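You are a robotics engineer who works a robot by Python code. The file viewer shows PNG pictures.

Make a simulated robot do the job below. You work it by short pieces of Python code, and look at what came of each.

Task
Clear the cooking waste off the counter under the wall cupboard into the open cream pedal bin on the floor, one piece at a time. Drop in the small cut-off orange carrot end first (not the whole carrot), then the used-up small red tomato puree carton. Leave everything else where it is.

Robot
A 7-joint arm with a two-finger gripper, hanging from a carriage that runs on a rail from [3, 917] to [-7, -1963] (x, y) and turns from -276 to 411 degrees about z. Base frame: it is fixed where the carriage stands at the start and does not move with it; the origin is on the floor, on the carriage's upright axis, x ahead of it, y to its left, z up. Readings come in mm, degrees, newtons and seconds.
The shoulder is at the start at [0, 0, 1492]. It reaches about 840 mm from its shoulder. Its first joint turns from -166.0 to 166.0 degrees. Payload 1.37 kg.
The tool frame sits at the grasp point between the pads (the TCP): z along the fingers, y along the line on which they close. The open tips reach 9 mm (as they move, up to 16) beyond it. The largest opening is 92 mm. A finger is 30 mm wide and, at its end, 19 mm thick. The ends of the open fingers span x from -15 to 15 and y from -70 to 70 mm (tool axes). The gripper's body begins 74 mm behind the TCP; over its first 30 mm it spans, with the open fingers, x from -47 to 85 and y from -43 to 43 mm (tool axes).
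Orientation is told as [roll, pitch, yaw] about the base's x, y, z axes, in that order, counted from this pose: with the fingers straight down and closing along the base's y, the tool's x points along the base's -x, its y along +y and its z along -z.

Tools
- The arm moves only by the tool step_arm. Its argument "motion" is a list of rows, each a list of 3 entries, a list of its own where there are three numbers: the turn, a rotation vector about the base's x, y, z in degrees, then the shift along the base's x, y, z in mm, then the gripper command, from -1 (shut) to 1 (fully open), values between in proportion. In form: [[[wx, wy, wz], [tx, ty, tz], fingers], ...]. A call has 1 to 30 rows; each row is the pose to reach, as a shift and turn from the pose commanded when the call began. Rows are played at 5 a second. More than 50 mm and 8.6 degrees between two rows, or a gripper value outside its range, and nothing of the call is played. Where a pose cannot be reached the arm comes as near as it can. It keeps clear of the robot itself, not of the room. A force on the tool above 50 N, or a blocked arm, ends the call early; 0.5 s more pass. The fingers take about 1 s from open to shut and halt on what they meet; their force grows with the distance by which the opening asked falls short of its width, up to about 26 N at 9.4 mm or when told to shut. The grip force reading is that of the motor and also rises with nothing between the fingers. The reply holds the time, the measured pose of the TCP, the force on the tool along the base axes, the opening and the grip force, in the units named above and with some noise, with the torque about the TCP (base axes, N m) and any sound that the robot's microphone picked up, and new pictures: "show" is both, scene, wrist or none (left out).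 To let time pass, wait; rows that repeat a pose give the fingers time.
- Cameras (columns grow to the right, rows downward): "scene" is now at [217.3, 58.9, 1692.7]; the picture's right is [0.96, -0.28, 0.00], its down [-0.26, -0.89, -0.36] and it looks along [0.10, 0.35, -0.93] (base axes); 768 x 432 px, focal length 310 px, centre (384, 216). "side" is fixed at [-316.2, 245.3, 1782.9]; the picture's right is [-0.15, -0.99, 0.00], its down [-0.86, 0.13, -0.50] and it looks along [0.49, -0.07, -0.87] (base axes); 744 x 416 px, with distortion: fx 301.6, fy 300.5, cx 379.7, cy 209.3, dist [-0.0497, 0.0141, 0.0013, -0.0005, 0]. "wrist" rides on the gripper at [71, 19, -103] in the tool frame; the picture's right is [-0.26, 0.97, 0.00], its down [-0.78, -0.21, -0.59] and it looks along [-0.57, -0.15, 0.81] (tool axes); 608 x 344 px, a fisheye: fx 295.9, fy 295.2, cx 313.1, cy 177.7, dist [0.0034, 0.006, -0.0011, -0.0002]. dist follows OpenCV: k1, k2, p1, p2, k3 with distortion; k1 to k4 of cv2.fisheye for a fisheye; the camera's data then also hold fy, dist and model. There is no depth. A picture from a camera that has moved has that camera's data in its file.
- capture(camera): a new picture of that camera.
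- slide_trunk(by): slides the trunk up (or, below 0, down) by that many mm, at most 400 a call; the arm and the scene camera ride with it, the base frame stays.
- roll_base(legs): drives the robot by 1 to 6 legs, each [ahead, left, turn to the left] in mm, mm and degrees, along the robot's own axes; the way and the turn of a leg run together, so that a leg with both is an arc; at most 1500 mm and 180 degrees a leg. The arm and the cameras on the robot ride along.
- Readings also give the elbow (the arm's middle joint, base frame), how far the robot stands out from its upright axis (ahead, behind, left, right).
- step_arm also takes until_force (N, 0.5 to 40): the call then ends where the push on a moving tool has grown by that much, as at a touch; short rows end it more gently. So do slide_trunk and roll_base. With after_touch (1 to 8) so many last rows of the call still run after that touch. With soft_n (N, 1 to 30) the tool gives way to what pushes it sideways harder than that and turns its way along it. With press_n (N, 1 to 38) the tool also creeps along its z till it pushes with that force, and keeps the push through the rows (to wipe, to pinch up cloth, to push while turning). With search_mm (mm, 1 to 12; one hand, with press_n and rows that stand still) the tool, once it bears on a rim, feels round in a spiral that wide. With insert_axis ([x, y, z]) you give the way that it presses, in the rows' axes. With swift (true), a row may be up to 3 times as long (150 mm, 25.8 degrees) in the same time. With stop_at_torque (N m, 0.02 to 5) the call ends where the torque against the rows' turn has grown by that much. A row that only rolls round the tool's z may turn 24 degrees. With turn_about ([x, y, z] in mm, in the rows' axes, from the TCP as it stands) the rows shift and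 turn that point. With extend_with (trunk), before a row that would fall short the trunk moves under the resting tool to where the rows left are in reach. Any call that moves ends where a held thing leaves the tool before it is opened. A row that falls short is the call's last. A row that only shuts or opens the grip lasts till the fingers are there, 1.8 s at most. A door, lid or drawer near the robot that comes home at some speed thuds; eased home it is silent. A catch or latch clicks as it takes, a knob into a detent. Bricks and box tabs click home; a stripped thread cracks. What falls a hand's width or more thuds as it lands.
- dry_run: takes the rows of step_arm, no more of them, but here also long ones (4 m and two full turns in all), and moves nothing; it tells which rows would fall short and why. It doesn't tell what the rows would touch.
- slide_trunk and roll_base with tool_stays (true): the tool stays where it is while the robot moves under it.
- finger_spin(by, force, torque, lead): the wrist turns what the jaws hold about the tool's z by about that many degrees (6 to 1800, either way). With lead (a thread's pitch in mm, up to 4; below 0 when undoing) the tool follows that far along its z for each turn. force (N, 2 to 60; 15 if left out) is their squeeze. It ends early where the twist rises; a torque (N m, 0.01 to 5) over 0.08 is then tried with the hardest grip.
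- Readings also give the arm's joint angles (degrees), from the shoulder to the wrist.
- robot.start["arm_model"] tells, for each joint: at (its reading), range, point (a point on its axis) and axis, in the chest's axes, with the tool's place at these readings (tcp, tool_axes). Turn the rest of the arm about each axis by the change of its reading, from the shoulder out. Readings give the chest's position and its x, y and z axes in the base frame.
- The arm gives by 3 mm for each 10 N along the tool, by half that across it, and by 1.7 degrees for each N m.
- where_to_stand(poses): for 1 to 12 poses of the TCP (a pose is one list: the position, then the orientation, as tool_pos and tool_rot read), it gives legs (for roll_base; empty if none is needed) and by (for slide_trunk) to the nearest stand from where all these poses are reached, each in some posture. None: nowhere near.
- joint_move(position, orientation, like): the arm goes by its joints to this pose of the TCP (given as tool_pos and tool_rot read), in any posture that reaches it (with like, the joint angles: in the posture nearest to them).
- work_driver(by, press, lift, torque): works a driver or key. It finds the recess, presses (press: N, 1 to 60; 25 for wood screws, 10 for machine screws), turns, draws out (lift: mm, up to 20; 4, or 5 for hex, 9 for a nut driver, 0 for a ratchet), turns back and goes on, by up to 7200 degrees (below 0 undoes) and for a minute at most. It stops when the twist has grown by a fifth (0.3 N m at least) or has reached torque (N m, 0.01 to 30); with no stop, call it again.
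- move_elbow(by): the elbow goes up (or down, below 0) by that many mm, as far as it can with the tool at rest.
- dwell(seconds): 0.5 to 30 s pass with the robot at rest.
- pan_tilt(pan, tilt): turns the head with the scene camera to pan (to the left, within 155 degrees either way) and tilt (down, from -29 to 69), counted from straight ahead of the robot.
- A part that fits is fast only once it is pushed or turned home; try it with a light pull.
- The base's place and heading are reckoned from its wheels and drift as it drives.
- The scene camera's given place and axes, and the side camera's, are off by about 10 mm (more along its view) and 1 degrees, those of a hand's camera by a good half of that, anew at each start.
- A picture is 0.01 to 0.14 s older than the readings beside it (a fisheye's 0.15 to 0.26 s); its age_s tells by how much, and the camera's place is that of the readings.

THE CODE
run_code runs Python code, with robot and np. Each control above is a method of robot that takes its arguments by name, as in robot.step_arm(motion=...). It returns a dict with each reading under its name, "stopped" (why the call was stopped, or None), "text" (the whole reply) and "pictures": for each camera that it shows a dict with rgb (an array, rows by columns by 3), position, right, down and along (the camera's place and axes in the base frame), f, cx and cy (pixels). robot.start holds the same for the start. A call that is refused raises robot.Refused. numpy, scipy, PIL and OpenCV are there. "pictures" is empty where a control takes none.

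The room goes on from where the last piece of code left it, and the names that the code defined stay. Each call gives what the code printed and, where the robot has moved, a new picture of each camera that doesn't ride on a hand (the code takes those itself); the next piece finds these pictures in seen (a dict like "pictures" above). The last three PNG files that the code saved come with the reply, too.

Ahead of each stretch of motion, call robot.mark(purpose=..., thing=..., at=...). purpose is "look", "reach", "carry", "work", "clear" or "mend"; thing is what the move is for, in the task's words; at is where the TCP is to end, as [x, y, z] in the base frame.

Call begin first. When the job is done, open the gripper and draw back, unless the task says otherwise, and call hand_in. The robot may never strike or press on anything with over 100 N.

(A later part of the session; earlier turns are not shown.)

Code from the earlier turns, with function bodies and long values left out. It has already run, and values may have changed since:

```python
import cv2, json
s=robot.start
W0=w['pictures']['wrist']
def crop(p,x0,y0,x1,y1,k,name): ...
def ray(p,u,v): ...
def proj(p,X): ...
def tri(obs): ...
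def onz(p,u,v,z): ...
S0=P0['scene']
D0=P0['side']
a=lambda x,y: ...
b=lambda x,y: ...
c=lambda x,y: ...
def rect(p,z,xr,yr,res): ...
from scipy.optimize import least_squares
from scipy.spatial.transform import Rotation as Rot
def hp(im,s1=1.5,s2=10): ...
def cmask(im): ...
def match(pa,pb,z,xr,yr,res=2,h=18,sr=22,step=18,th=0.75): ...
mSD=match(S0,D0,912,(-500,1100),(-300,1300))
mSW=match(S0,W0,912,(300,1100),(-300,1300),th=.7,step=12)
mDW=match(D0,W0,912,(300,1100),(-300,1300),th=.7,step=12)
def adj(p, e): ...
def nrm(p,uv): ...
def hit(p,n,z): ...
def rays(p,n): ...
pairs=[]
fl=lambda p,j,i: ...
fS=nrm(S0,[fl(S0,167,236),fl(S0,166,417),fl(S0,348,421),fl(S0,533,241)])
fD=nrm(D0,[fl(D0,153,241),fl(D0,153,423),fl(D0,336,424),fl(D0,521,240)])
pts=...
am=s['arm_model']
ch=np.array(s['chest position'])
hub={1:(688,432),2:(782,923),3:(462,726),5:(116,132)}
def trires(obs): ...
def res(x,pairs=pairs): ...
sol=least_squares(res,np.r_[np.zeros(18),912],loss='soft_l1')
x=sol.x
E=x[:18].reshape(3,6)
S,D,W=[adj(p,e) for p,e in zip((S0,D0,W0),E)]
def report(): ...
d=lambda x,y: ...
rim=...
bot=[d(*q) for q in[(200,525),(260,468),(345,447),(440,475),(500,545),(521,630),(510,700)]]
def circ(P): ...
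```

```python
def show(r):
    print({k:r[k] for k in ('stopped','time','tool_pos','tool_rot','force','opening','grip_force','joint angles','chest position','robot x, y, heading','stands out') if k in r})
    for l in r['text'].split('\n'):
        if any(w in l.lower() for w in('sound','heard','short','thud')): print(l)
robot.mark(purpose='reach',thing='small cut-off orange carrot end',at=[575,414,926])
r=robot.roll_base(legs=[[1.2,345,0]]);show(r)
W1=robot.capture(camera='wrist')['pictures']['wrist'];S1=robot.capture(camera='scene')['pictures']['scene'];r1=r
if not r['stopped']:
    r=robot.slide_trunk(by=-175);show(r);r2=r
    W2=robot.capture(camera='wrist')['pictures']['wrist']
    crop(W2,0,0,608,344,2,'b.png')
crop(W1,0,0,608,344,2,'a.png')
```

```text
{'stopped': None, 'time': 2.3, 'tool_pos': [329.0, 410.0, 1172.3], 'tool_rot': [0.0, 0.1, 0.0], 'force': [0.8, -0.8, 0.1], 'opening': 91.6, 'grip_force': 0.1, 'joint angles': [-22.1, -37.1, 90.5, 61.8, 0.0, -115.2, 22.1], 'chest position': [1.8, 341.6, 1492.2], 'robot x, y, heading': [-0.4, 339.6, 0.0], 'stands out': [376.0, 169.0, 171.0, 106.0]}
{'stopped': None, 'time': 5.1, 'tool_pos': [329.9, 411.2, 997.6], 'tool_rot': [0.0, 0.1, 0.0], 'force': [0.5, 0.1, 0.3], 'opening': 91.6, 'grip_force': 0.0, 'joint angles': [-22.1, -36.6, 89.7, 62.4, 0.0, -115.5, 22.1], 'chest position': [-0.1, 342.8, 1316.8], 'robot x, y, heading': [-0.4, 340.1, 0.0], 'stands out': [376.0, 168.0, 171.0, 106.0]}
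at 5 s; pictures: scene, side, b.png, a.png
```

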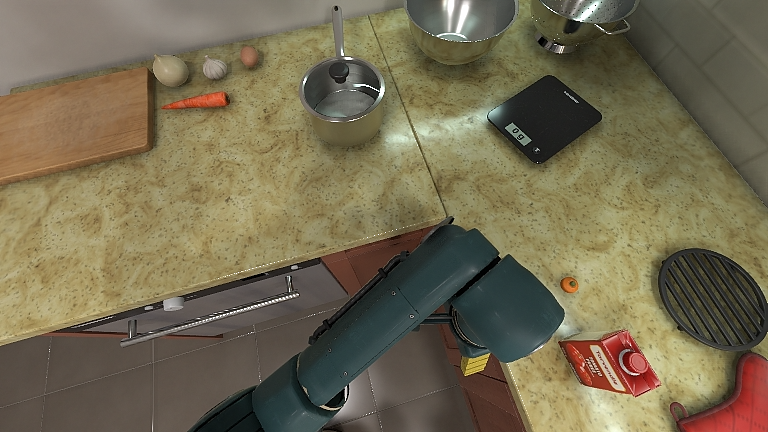

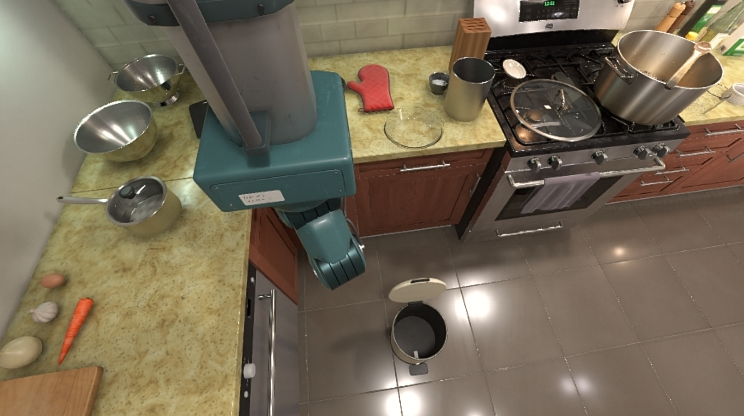

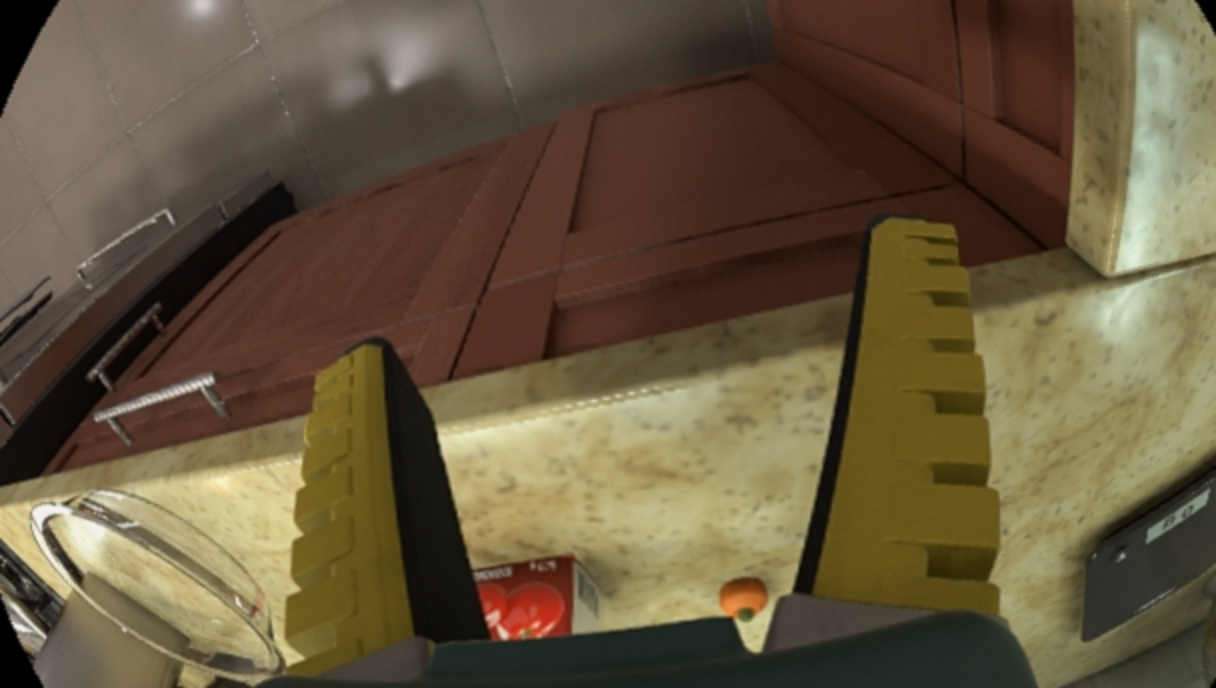

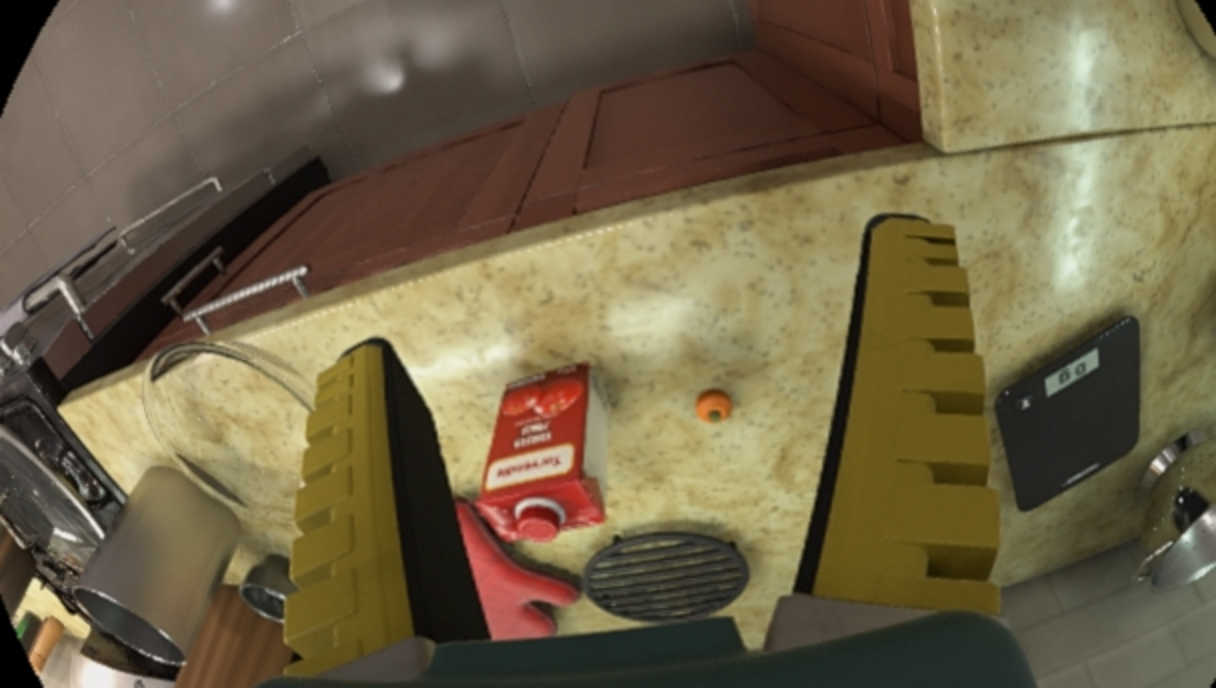

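```python
S2=seen['scene']
Wa=[adj(p,E[2]) for p in(W0,W1,W2)]
h=lambda p,x,y:(p,x/2-.5,y/2-.5)
for nm,WW in(('adj',Wa),('raw',[W0,W1,W2])):
    print(nm)
    print('stem',tri([h(WW[0],1091,325),h(WW[1],715,415),h(WW[2],747,616)]))
    print('body',tri([h(WW[0],1085,319),h(WW[1],714,405),h(WW[2],743.5,597)]))
    print('bFL',tri([h(WW[0],1010,270),h(WW[1],588,363),h(WW[2],573,555)]))
    print('cap',tri([h(WW[0],1064,413),h(WW[1],538,528)]))
print(onz(adj(S2,E[0]),569,284.5,921),onz(Wa[1],944/2,153/2,913),onz(Wa[2],1110/2,275/2,913))
print(robot.dry_run(motion=[[[0,0,0],[245,3,-15],0.3],[[0,0,0],[245,3,-75],0.3]])['text'])
crop(W2,340,270,400,320,14,'a.png')
crop(S2,545,265,675,405,7,'b.png')
```

```text
adj
stem (array([573.4, 413.3, 933.4]), [1.1, 0.7, 0.9])
body (array([573.7, 413.7, 921.6]), [0.5, 0.4, 0.7])
bFL (array([513. , 328.5, 913.7]), [1.2, 1.2, 0.9])
cap (array([ 533.1,  296. , 1050. ]), [0.2, 0.2])
raw
stem (array([568.8, 416.2, 935.6]), [0.8, 0.6, 0.8])
body (array([569.1, 416.5, 923.8]), [0.7, 0.3, 0.8])
bFL (array([508.3, 331.4, 915.8]), [0.9, 1.1, 0.7])
cap (array([ 528.3,  298.8, 1052.2]), [0.0, 0.0])
[576.6 412.8 921. ] [407.9 610.1 913. ] [407.2 613.  913. ]
every row is in reach
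at 5 s; pictures: scene, side, a.png, b.png
```

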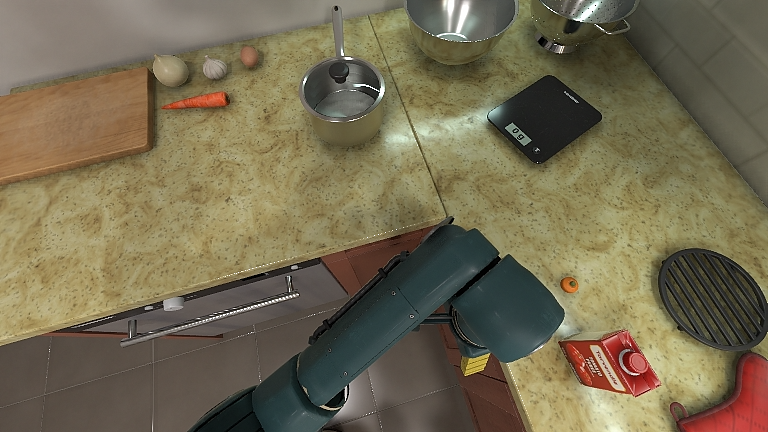

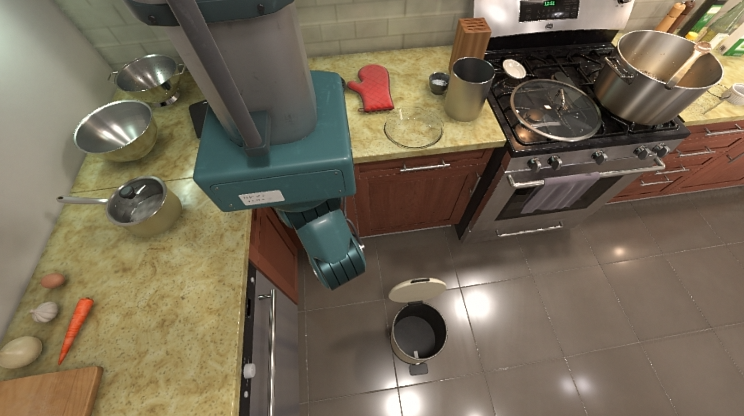

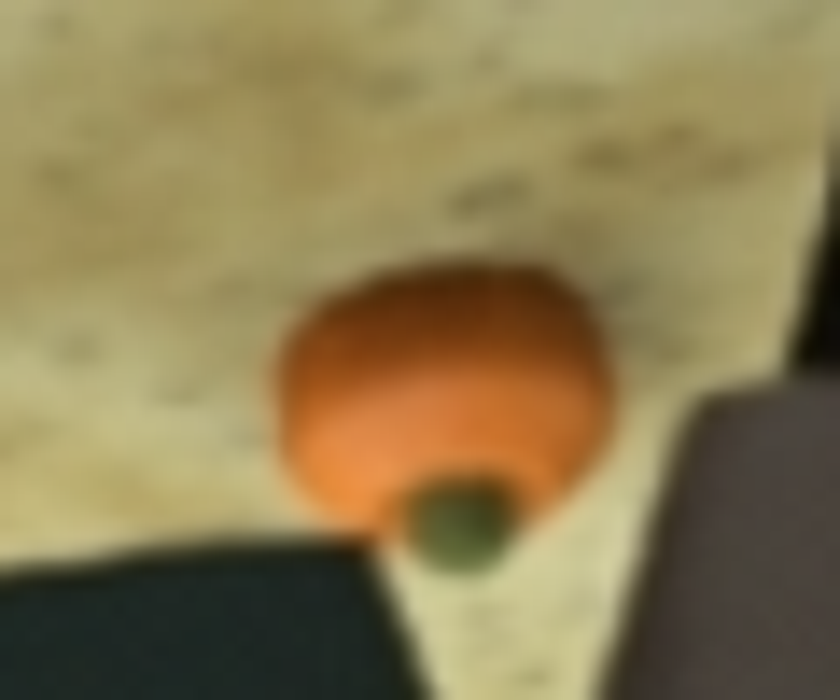

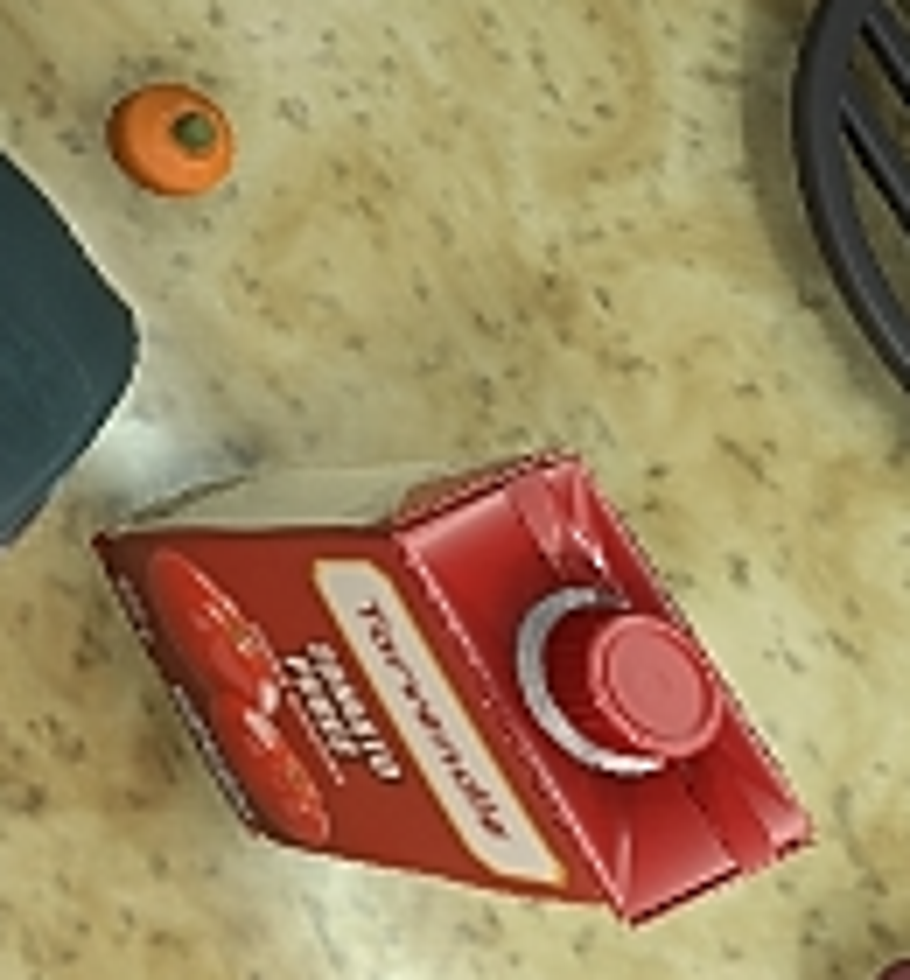

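```python
from scipy.interpolate import BSpline
def g(mm): return float(np.clip(2*mm/92-1,-1,1))
def path(cur,ctrl,dyaw=0,g0=None,g1=None,vmax=44,yawspan=(0,1),gspan=(0,.6),n=None):
    P=np.array([cur]+list(ctrl),float);k=min(2,len(P)-1)
    t=np.r_[np.zeros(k),np.linspace(0,1,len(P)-k+1),np.ones(k)]
    C=BSpline(t,P,k)(np.linspace(0,1,1500));L=np.r_[0,np.cumsum(np.linalg.norm(np.diff(C,axis=0),axis=1))]
    for N in ([n] if n else range(2,60)):
        i=np.arange(N);w=np.minimum(1,np.minimum((i+1)/3,(N-i)/3.5));u=np.cumsum(w)/w.sum()
        Q=np.stack([np.interp(u*L[-1],L,C[:,j]) for j in range(3)],1)
        yw=dyaw*np.clip((u-yawspan[0])/(yawspan[1]-yawspan[0]),0,1)
        if np.diff(np.r_[0,u]).max()*L[-1]<=vmax and np.abs(np.diff(np.r_[0,yw])).max()<=8: break
    gg=g0+(g1-g0)*np.clip((u-gspan[0])/(gspan[1]-gspan[0]),0,1)
    return [[[0,0,float(y)],[float(v) for v in q-P[0]],float(f)] for y,q,f in zip(yw,Q,gg)]
rows=path(r['tool_pos'],[[530,415,998],[572,415,985],[572,415,962]],g0=1,g1=g(56),gspan=(0,.45))
print(len(rows))
robot.mark(purpose='reach',thing='small cut-off orange carrot end',at=[572,415,931])
r=robot.step_arm(motion=rows);show(r);r3=r
W3=robot.capture(camera='wrist')['pictures']['wrist']
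crop(W3,0,0,608,344,2,'a.png');crop(W3,200,80,440,260,5,'b.png')
```

```text
9
{'stopped': None, 'time': 7.4, 'tool_pos': [572.9, 413.7, 961.0], 'tool_rot': [-0.1, 0.0, 0.0], 'force': [0.9, -0.2, 0.4], 'opening': 56.4, 'grip_force': 2.2, 'joint angles': [-13.2, 52.1, 26.8, 10.0, -0.2, -88.9, 13.2], 'chest position': [0.3, 342.1, 1317.0], 'robot x, y, heading': [-0.4, 340.1, 0.0], 'stands out': [619.0, 94.0, 171.0, 94.0]}
at 7 s; pictures: scene, side, a.png, b.png
```

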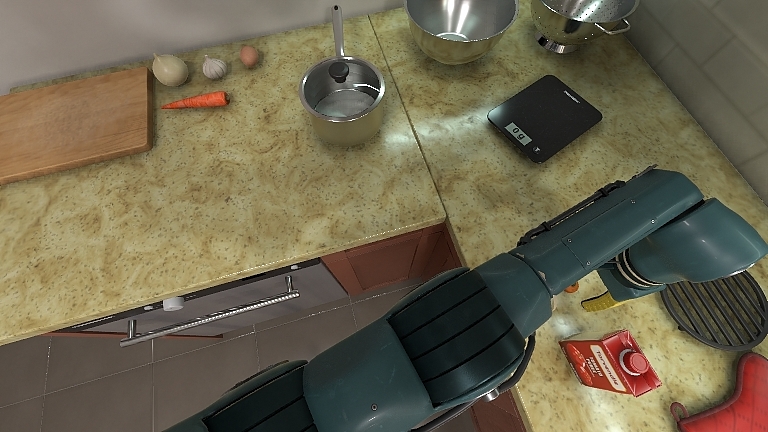

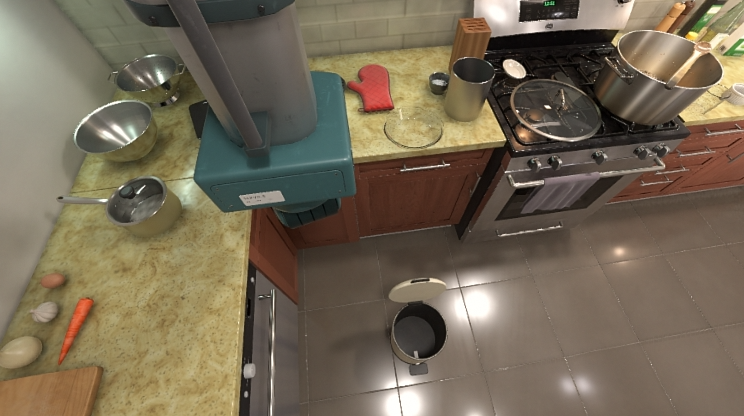

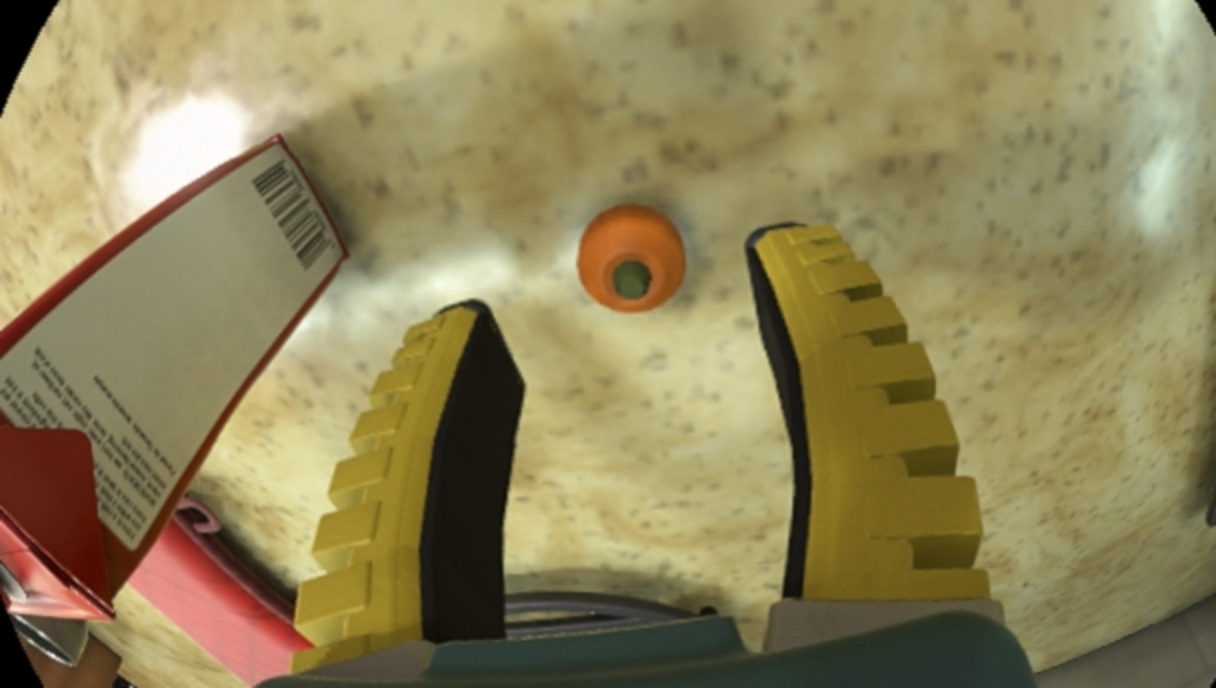

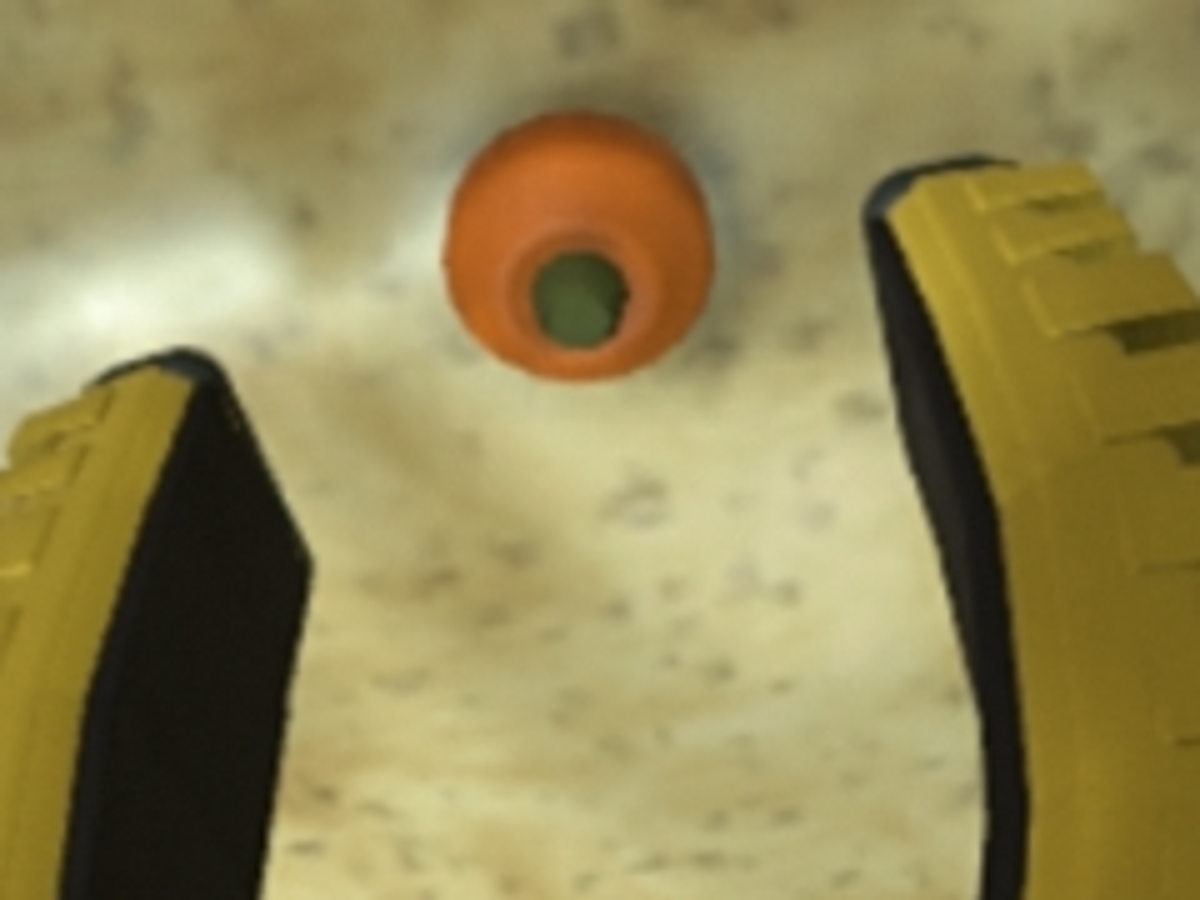

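```python
k5=lambda p,x,y:(p,200+x/5-.5,80+y/5-.5)
for nm,WW in(('adj',[adj(p,E[2]) for p in(W0,W1,W2,W3)]),('raw',[W0,W1,W2,W3])):
    print(nm)
    print('stem',tri([h(WW[1],715,415),h(WW[2],746,615),k5(WW[3],579,301)]))
    print('body',tri([h(WW[1],714,405),h(WW[2],743.5,597),k5(WW[3],579,250)]))
    print('bFL',tri([h(WW[1],588,363),h(WW[2],573,555),h(WW[3],280,134)]))
    print('bBL',tri([h(WW[1],609,405),h(WW[2],601,592),h(WW[3],348,255)]))
    for z in(952,948,944):
        print(z,[onz(*k5(WW[3],*q),z) for q in((215,360),(313,560),(866,200),(905,450))])
    print('edge',[onz(*k5(WW[3],*q),921) for q in((444,262),(715,245),(578,382))])
```

```text
adj
stem (array([574.9, 412.6, 932.7]), [0.3, 0.9, 1.2])
body (array([575.6, 412.7, 919.9]), [0.7, 0.8, 1.5])
bFL (array([511.1, 329.2, 916.6]), [1.1, 1.5, 0.7])
bBL (array([552.8, 332.6, 917.1]), [2.5, 2.1, 1.3])
952 [array([561.9, 381.4, 952. ]), array([585.6, 381.8, 952. ]), array([561.5, 439.5, 952. ]), array([587.4, 439.1, 952. ])]
948 [array([563.9, 379.7, 948. ]), array([588.5, 380.1, 948. ]), array([563.5, 439.9, 948. ]), array([590.4, 439.5, 948. ])]
944 [array([565.9, 377.9, 944. ]), array([591.3, 378.4, 944. ]), array([565.5, 440.3, 944. ]), array([593.3, 439.8, 944. ])]
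edge [array([572.9, 397. , 921. ]), array([578.4, 425.5, 921. ]), array([591.4, 406.9, 921. ])]
raw
stem (array([569.9, 415.4, 935. ]), [0.3, 0.8, 1.1])
body (array([570.7, 415.5, 922.2]), [0.7, 0.7, 1.4])
bFL (array([506.2, 332.1, 918.6]), [1.1, 1.4, 0.6])
bBL (array([547.9, 335.5, 919.2]), [2.6, 2.0, 1.3])
952 [array([557.9, 383.5, 952. ]), array([582. , 383.9, 952. ]), array([557.6, 442.6, 952. ]), array([584. , 442.2, 952. ])]
948 [array([560. , 381.7, 948. ]), array([584.9, 382.2, 948. ]), array([559.6, 443. , 948. ]), array([587. , 442.5, 948. ])]
944 [array([562., 380., 944.]), array([587.8, 380.4, 944. ]), array([561.6, 443.3, 944. ]), array([589.9, 442.9, 944. ])]
edge [array([568.9, 399.4, 921. ]), array([574.5, 428.4, 921. ]), array([587.7, 409.5, 921. ])]
at 7 s; pictures: none, as the robot has not moved
```

```python
rows=[[[0,0,0],[-1.2*t,1.2*t,-30.5*t],g(56-12*min(1,t*1.5))] for t in(.3,.6,.8,.92,1)]
r=robot.step_arm(motion=rows,until_force=3);show(r);r4=r
W4=robot.capture(camera='wrist')['pictures']['wrist']
crop(W4,200,80,440,260,5,'b.png')
```

```text
{'stopped': None, 'time': 9.1, 'tool_pos': [569.8, 415.6, 931.2], 'tool_rot': [-0.2, -0.1, 0.1], 'force': [-0.3, -0.3, 0.8], 'opening': 45.7, 'grip_force': 2.4, 'joint angles': [-13.5, 52.3, 22.5, 10.3, -0.2, -85.0, 13.5], 'chest position': [0.2, 342.1, 1317.0], 'robot x, y, heading': [-0.4, 340.1, 0.0], 'stands out': [616.0, 94.0, 174.0, 94.0]}
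at 9 s; pictures: scene, side, b.png
```

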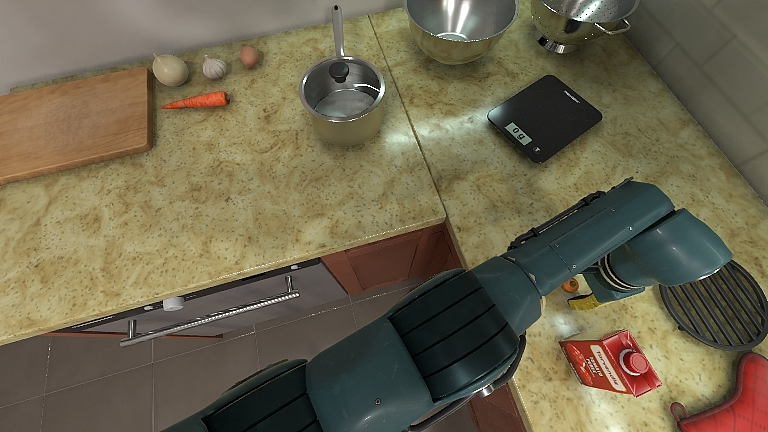

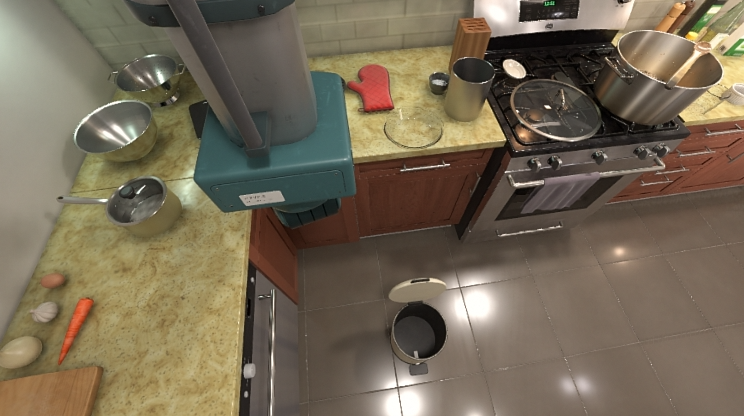

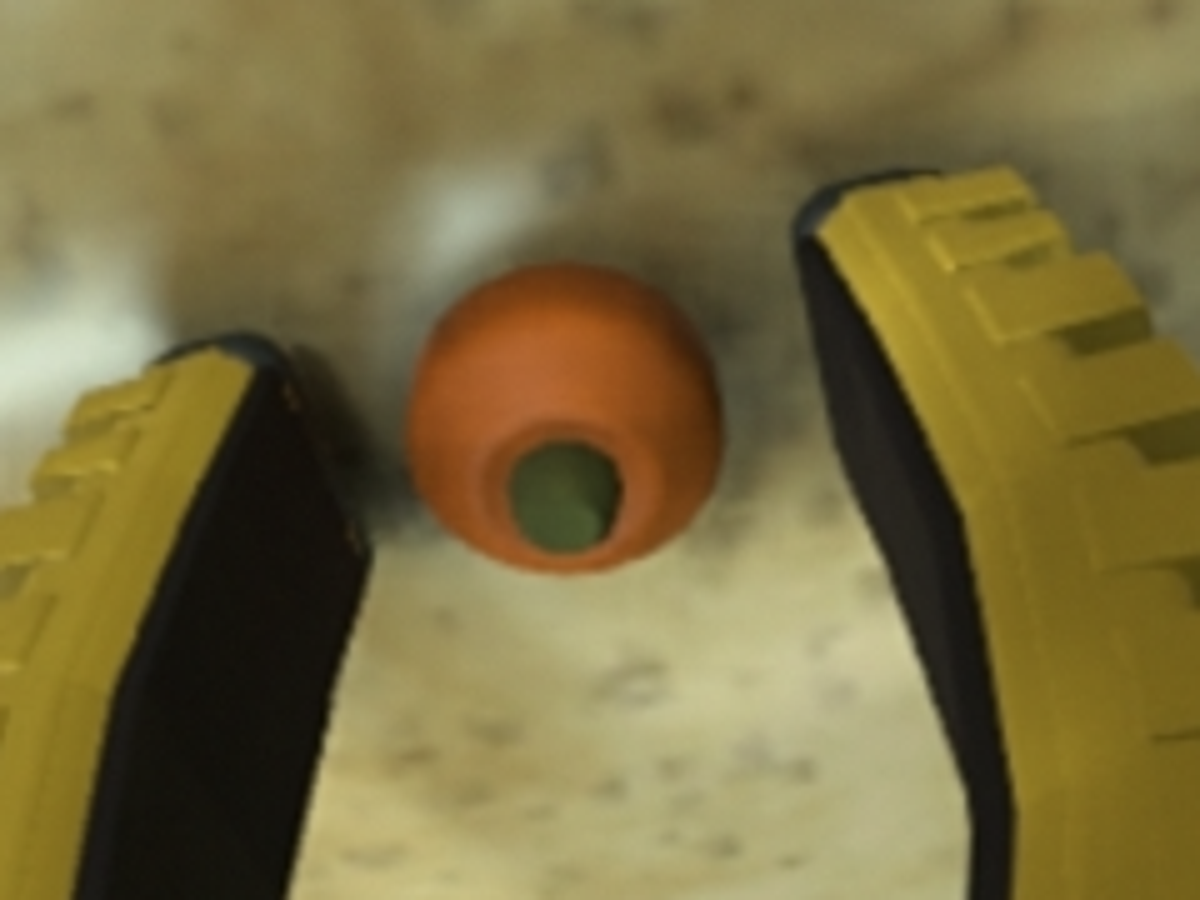

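```python
r=robot.step_arm(motion=[[[0,0,0],[.5,-.5,-1.5],g(36)],[[0,0,0],[.5,-.5,-1.5],g(20)]]);show(r);r5=r
W5=robot.capture(camera='wrist')['pictures']['wrist']
crop(W5,200,80,440,260,5,'b.png')
cur=r['tool_pos']
rows=path(cur,[[570,415,1000],[400,380,990],[290,230,950],[130,40,850],[-140,46,760],[-140,46,640]],dyaw=-85,g0=g(20),g1=g(20),vmax=48,yawspan=(.2,.95))
print(len(rows))
for q in rows: print(np.round(np.array(cur)+q[1]),round(q[0][2]))
print(robot.dry_run(motion=rows)['text'])
```

```text
{'stopped': None, 'time': 9.8, 'tool_pos': [571.5, 416.8, 930.5], 'tool_rot': [-0.1, -0.3, 0.0], 'force': [0.2, 0.8, 3.0], 'opening': 23.8, 'grip_force': 8.6, 'joint angles': [-13.4, 53.0, 21.5, 10.3, -0.1, -84.6, 13.4], 'chest position': [0.5, 342.3, 1317.0], 'robot x, y, heading': [-0.4, 340.1, 0.0], 'stands out': [617.0, 94.0, 173.0, 94.0]}
24
[570. 416. 946.] 0
[557. 413. 974.] 0
[517. 404. 994.] 0
[471. 394. 994.] 0
[427. 377. 989.] 0
[389. 352. 983.] -3
[356. 319. 974.] -9
[328. 283. 964.] -14
[301. 247. 951.] -19
[273. 212. 937.] -24
[245. 177. 921.] -30
[217. 144. 905.] -35
[188. 112. 887.] -40
[154.  85. 869.] -45
[116.  64. 851.] -50
[ 74.  51. 834.] -56
[ 31.  44. 817.] -61
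[-13.  43. 802.] -66
[-56.  44. 783.] -71
[-94.  45. 755.] -76
[-122.   46.  718.] -82
[-136.   46.  680.] -85
[-140.   46.  653.] -85
[-140.   46.  640.] -85
every row is in reach
at 10 s; pictures: scene, side, b.png
```

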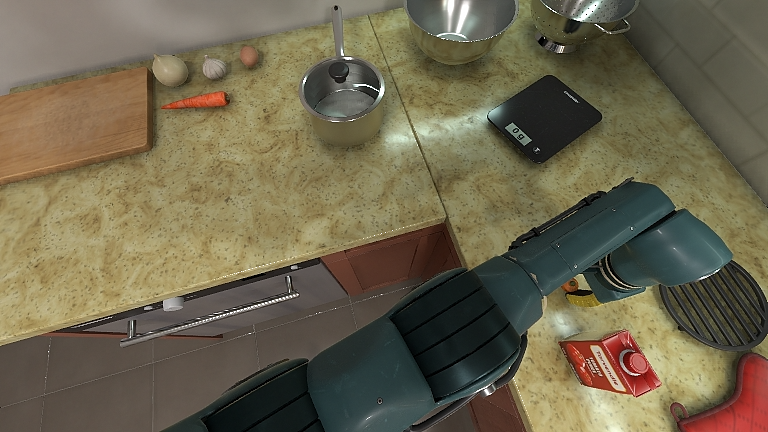

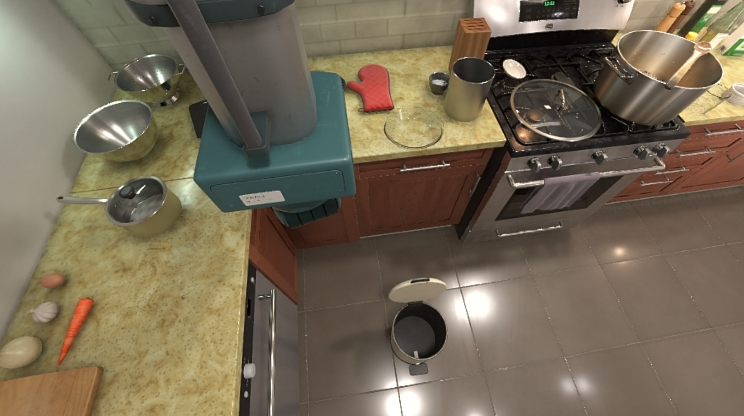

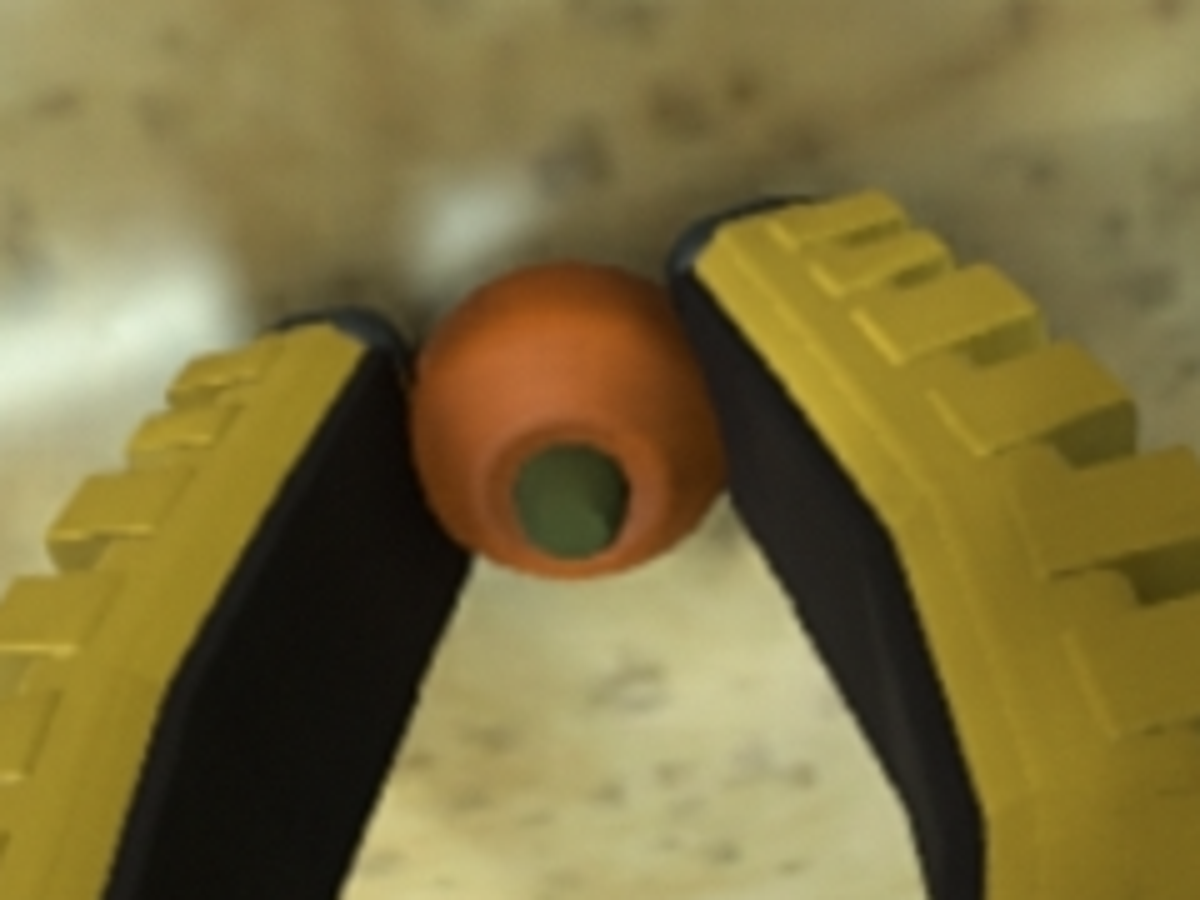

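```python
rows=path(cur,[[571,417,990],[470,422,990],[340,385,980],[270,190,930],[110,40,840],[-140,46,770],[-140,46,640]],dyaw=-85,g0=g(17),g1=g(17),vmax=47,yawspan=(.22,.95))
print(len(rows))
dr=robot.dry_run(motion=rows)['text'];print(dr)
if 'every row' in dr:
    robot.mark(purpose='carry',thing='small cut-off orange carrot end',at=[-140,46,320])
    r=robot.step_arm(motion=rows);show(r);r6=r
    W6=robot.capture(camera='wrist')['pictures']['wrist']
    crop(W6,0,0,608,344,2,'a.png')
```

```text
25
every row is in reach
{'stopped': None, 'time': 15.9, 'tool_pos': [-140.4, 44.7, 639.6], 'tool_rot': [0.0, 0.1, -85.0], 'force': [0.1, -0.8, -0.2], 'opening': 21.8, 'grip_force': 11.3, 'joint angles': [104.8, -5.9, 38.1, 25.8, 0.0, -57.9, -19.7], 'chest position': [0.3, 342.0, 1317.0], 'robot x, y, heading': [-0.4, 340.1, 0.0], 'stands out': [325.0, 184.0, 98.0, 361.0]}
at 16 s; pictures: scene, side, a.png
```

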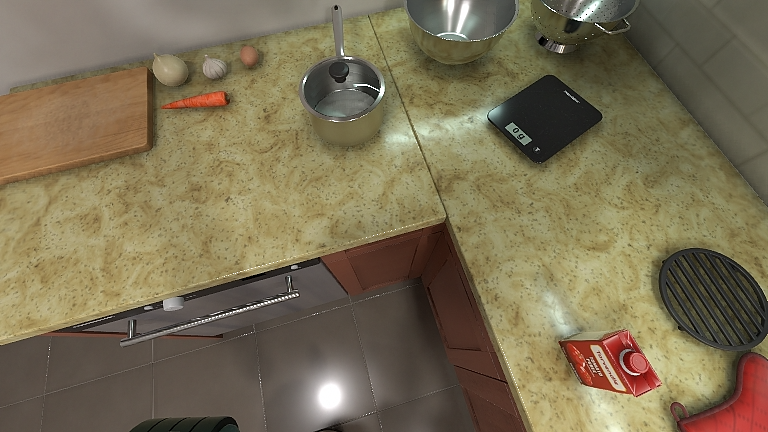

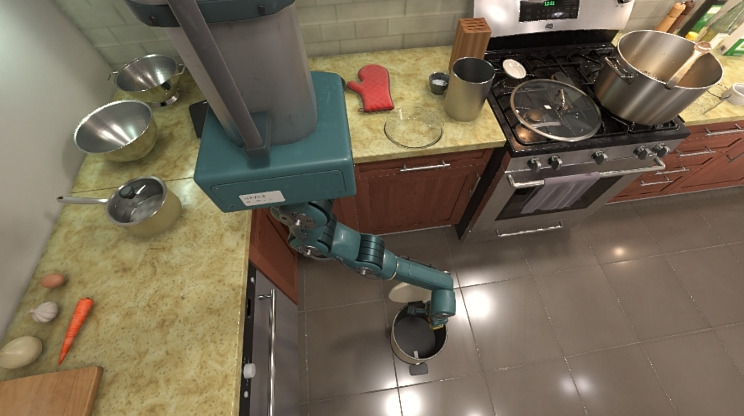

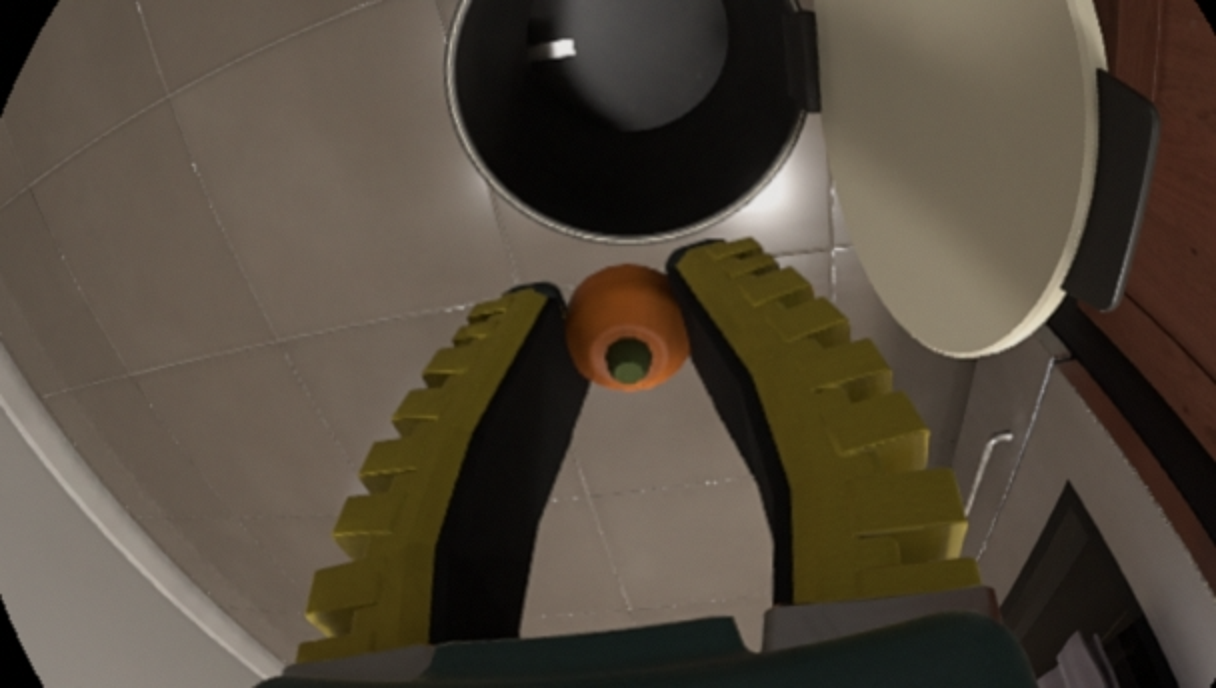

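```python
rimW=[(465,5),(450,70),(470,150),(530,211),(630,241),(720,218),(785,155)]
for z in(300,330,360):
    print(z,circ(np.array([onz(*h(W6,*q),z) for q in rimW])),circ(np.array([onz(D,*q,z) for q in rim])))
print('tab L',tri([h(W6,1098,68),(D,*d(328,182))]),'tab R',tri([h(W6,1062,288),(D,*d(478,165))]))
print('tab top L',tri([h(W6,1156,110),(D,*d(332,170))]),'tab top R',tri([h(W6,1112,308),(D,*d(476,152))]))
print('hinge',tri([h(W6,815,12),(D,*d(305,342))]),tri([h(W6,820,112),(D,*d(422,328))]))
crop(seen['side'],360,250,480,380,8,'a.png')
# forearm's side: hub offset from start picture
o,dd=ray(D,360+116/5-.5,20+132/5-.5);p6=ch+am['point'][5];ax=np.array(am['axis'][5])
print('hub offset',np.linalg.lstsq(np.c_[ax,-dd],o-p6,rcond=None)[0])
```

```text
300 (array([-138.4,   45.8]), np.float64(134.4)) (array([-132.3,   43.4]), np.float64(124.0))
330 (array([-137.6,   50.5]), np.float64(125.3)) (array([-136. ,   47.6]), np.float64(121.5))
360 (array([-136.9,   55.3]), np.float64(116.2)) (array([-139.7,   51.8]), np.float64(118.9))
tab L (array([  9.9,  85.7, 594.4]), [3.3, 3.3]) tab R (array([  8.7,   8.5, 592.4]), [2.1, 2.1])
tab top L (array([  7.4,  83.8, 623.3]), [0.3, 0.3]) tab top R (array([  9. ,  15. , 618.7]), [3.9, 3.9])
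hinge (array([-26.8,  87.5, 408.3]), [1.5, 1.5]) (array([-14.5,  12.5, 350.8]), [2.7, 2.7])
hub offset [-89.8472917  718.84892598]
at 16 s; pictures: a.png
```

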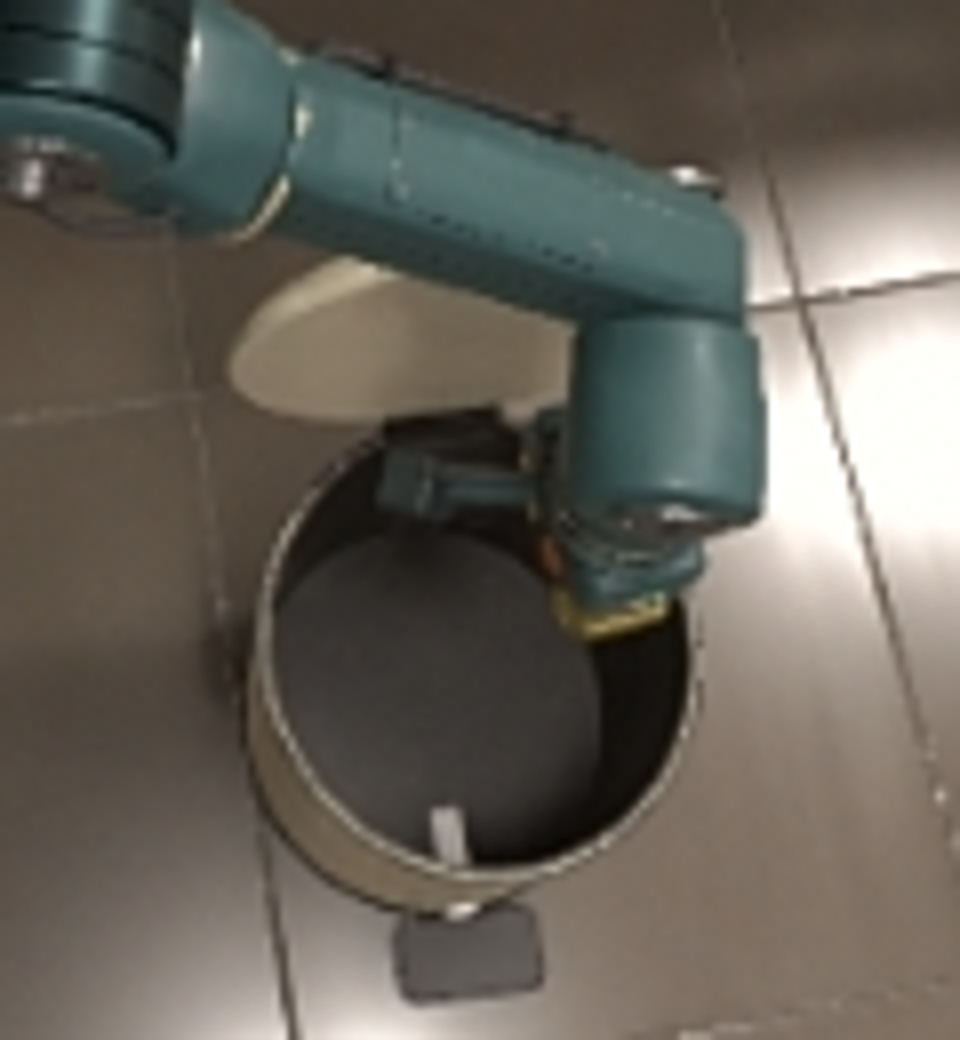

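```python
r=robot.slide_trunk(by=-320);show(r);r7=r
W7=robot.capture(camera='wrist')['pictures']['wrist'];crop(W7,0,0,608,344,2,'a.png')
if not r['stopped'] and r['grip_force']>6 and np.hypot(r['tool_pos'][0]+137,r['tool_pos'][1]-50)<20:
    robot.mark(purpose='clear',thing='small cut-off orange carrot end',at=r['tool_pos'])
    r=robot.step_arm(motion=[[[0,0,0],[0,0,0],g(60)]]);print(r['text'])
    W8=robot.capture(camera='wrist')['pictures']['wrist'];crop(W8,0,0,608,344,2,'b.png')
crop(robot.capture(camera='side')['pictures']['side'],360,250,480,380,8,'c.png')
```

```text
{'stopped': None, 'time': 20.1, 'tool_pos': [-139.8, 44.1, 320.8], 'tool_rot': [0.0, 0.1, -85.0], 'force': [-0.5, 0.3, -0.4], 'opening': 21.3, 'grip_force': 10.7, 'joint angles': [104.8, -5.0, 35.0, 28.3, 0.0, -58.4, -19.7], 'chest position': [0.3, 341.4, 1000.9], 'robot x, y, heading': [-0.4, 340.1, 0.0], 'stands out': [325.0, 184.0, 98.0, 361.0]}
time: 20.9
tool_pos: [-139.8, 43.6, 320.3]
tool_rot: [0.0, 0.2, -85.0]
force: [0.4, -0.3, -0.6]
mean force: [0.07, 0.01, -0.12]
wrist_torque: [0.0, 0.01, -0.03]
opening: 61.0
grip_force: 1.6
joint angles: [104.8, -4.7, 34.7, 28.1, 0.0, -58.2, -19.7]
elbow: [-23.6, 250.1, 726.7]
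joints allow a turn about the tool's z of: [190.0, -150.0]
trunk travel left (down, up): [-35.0, 625.0]
robot x, y, heading: [-0.4, 340.1, 0.0]
stands out: [325.0, 192.0, 99.0, 361.0]
chest position: [0.3, 341.5, 1000.9]
chest axes: [[1.0, 0.0, 0.0], [0.0, 1.0, 0.0], [0.0, 0.0, 1.0]]
head pan, tilt: [73.6, 68.8]
heard: thud
at 21 s; pictures: scene, side, a.png, b.png, c.png
```

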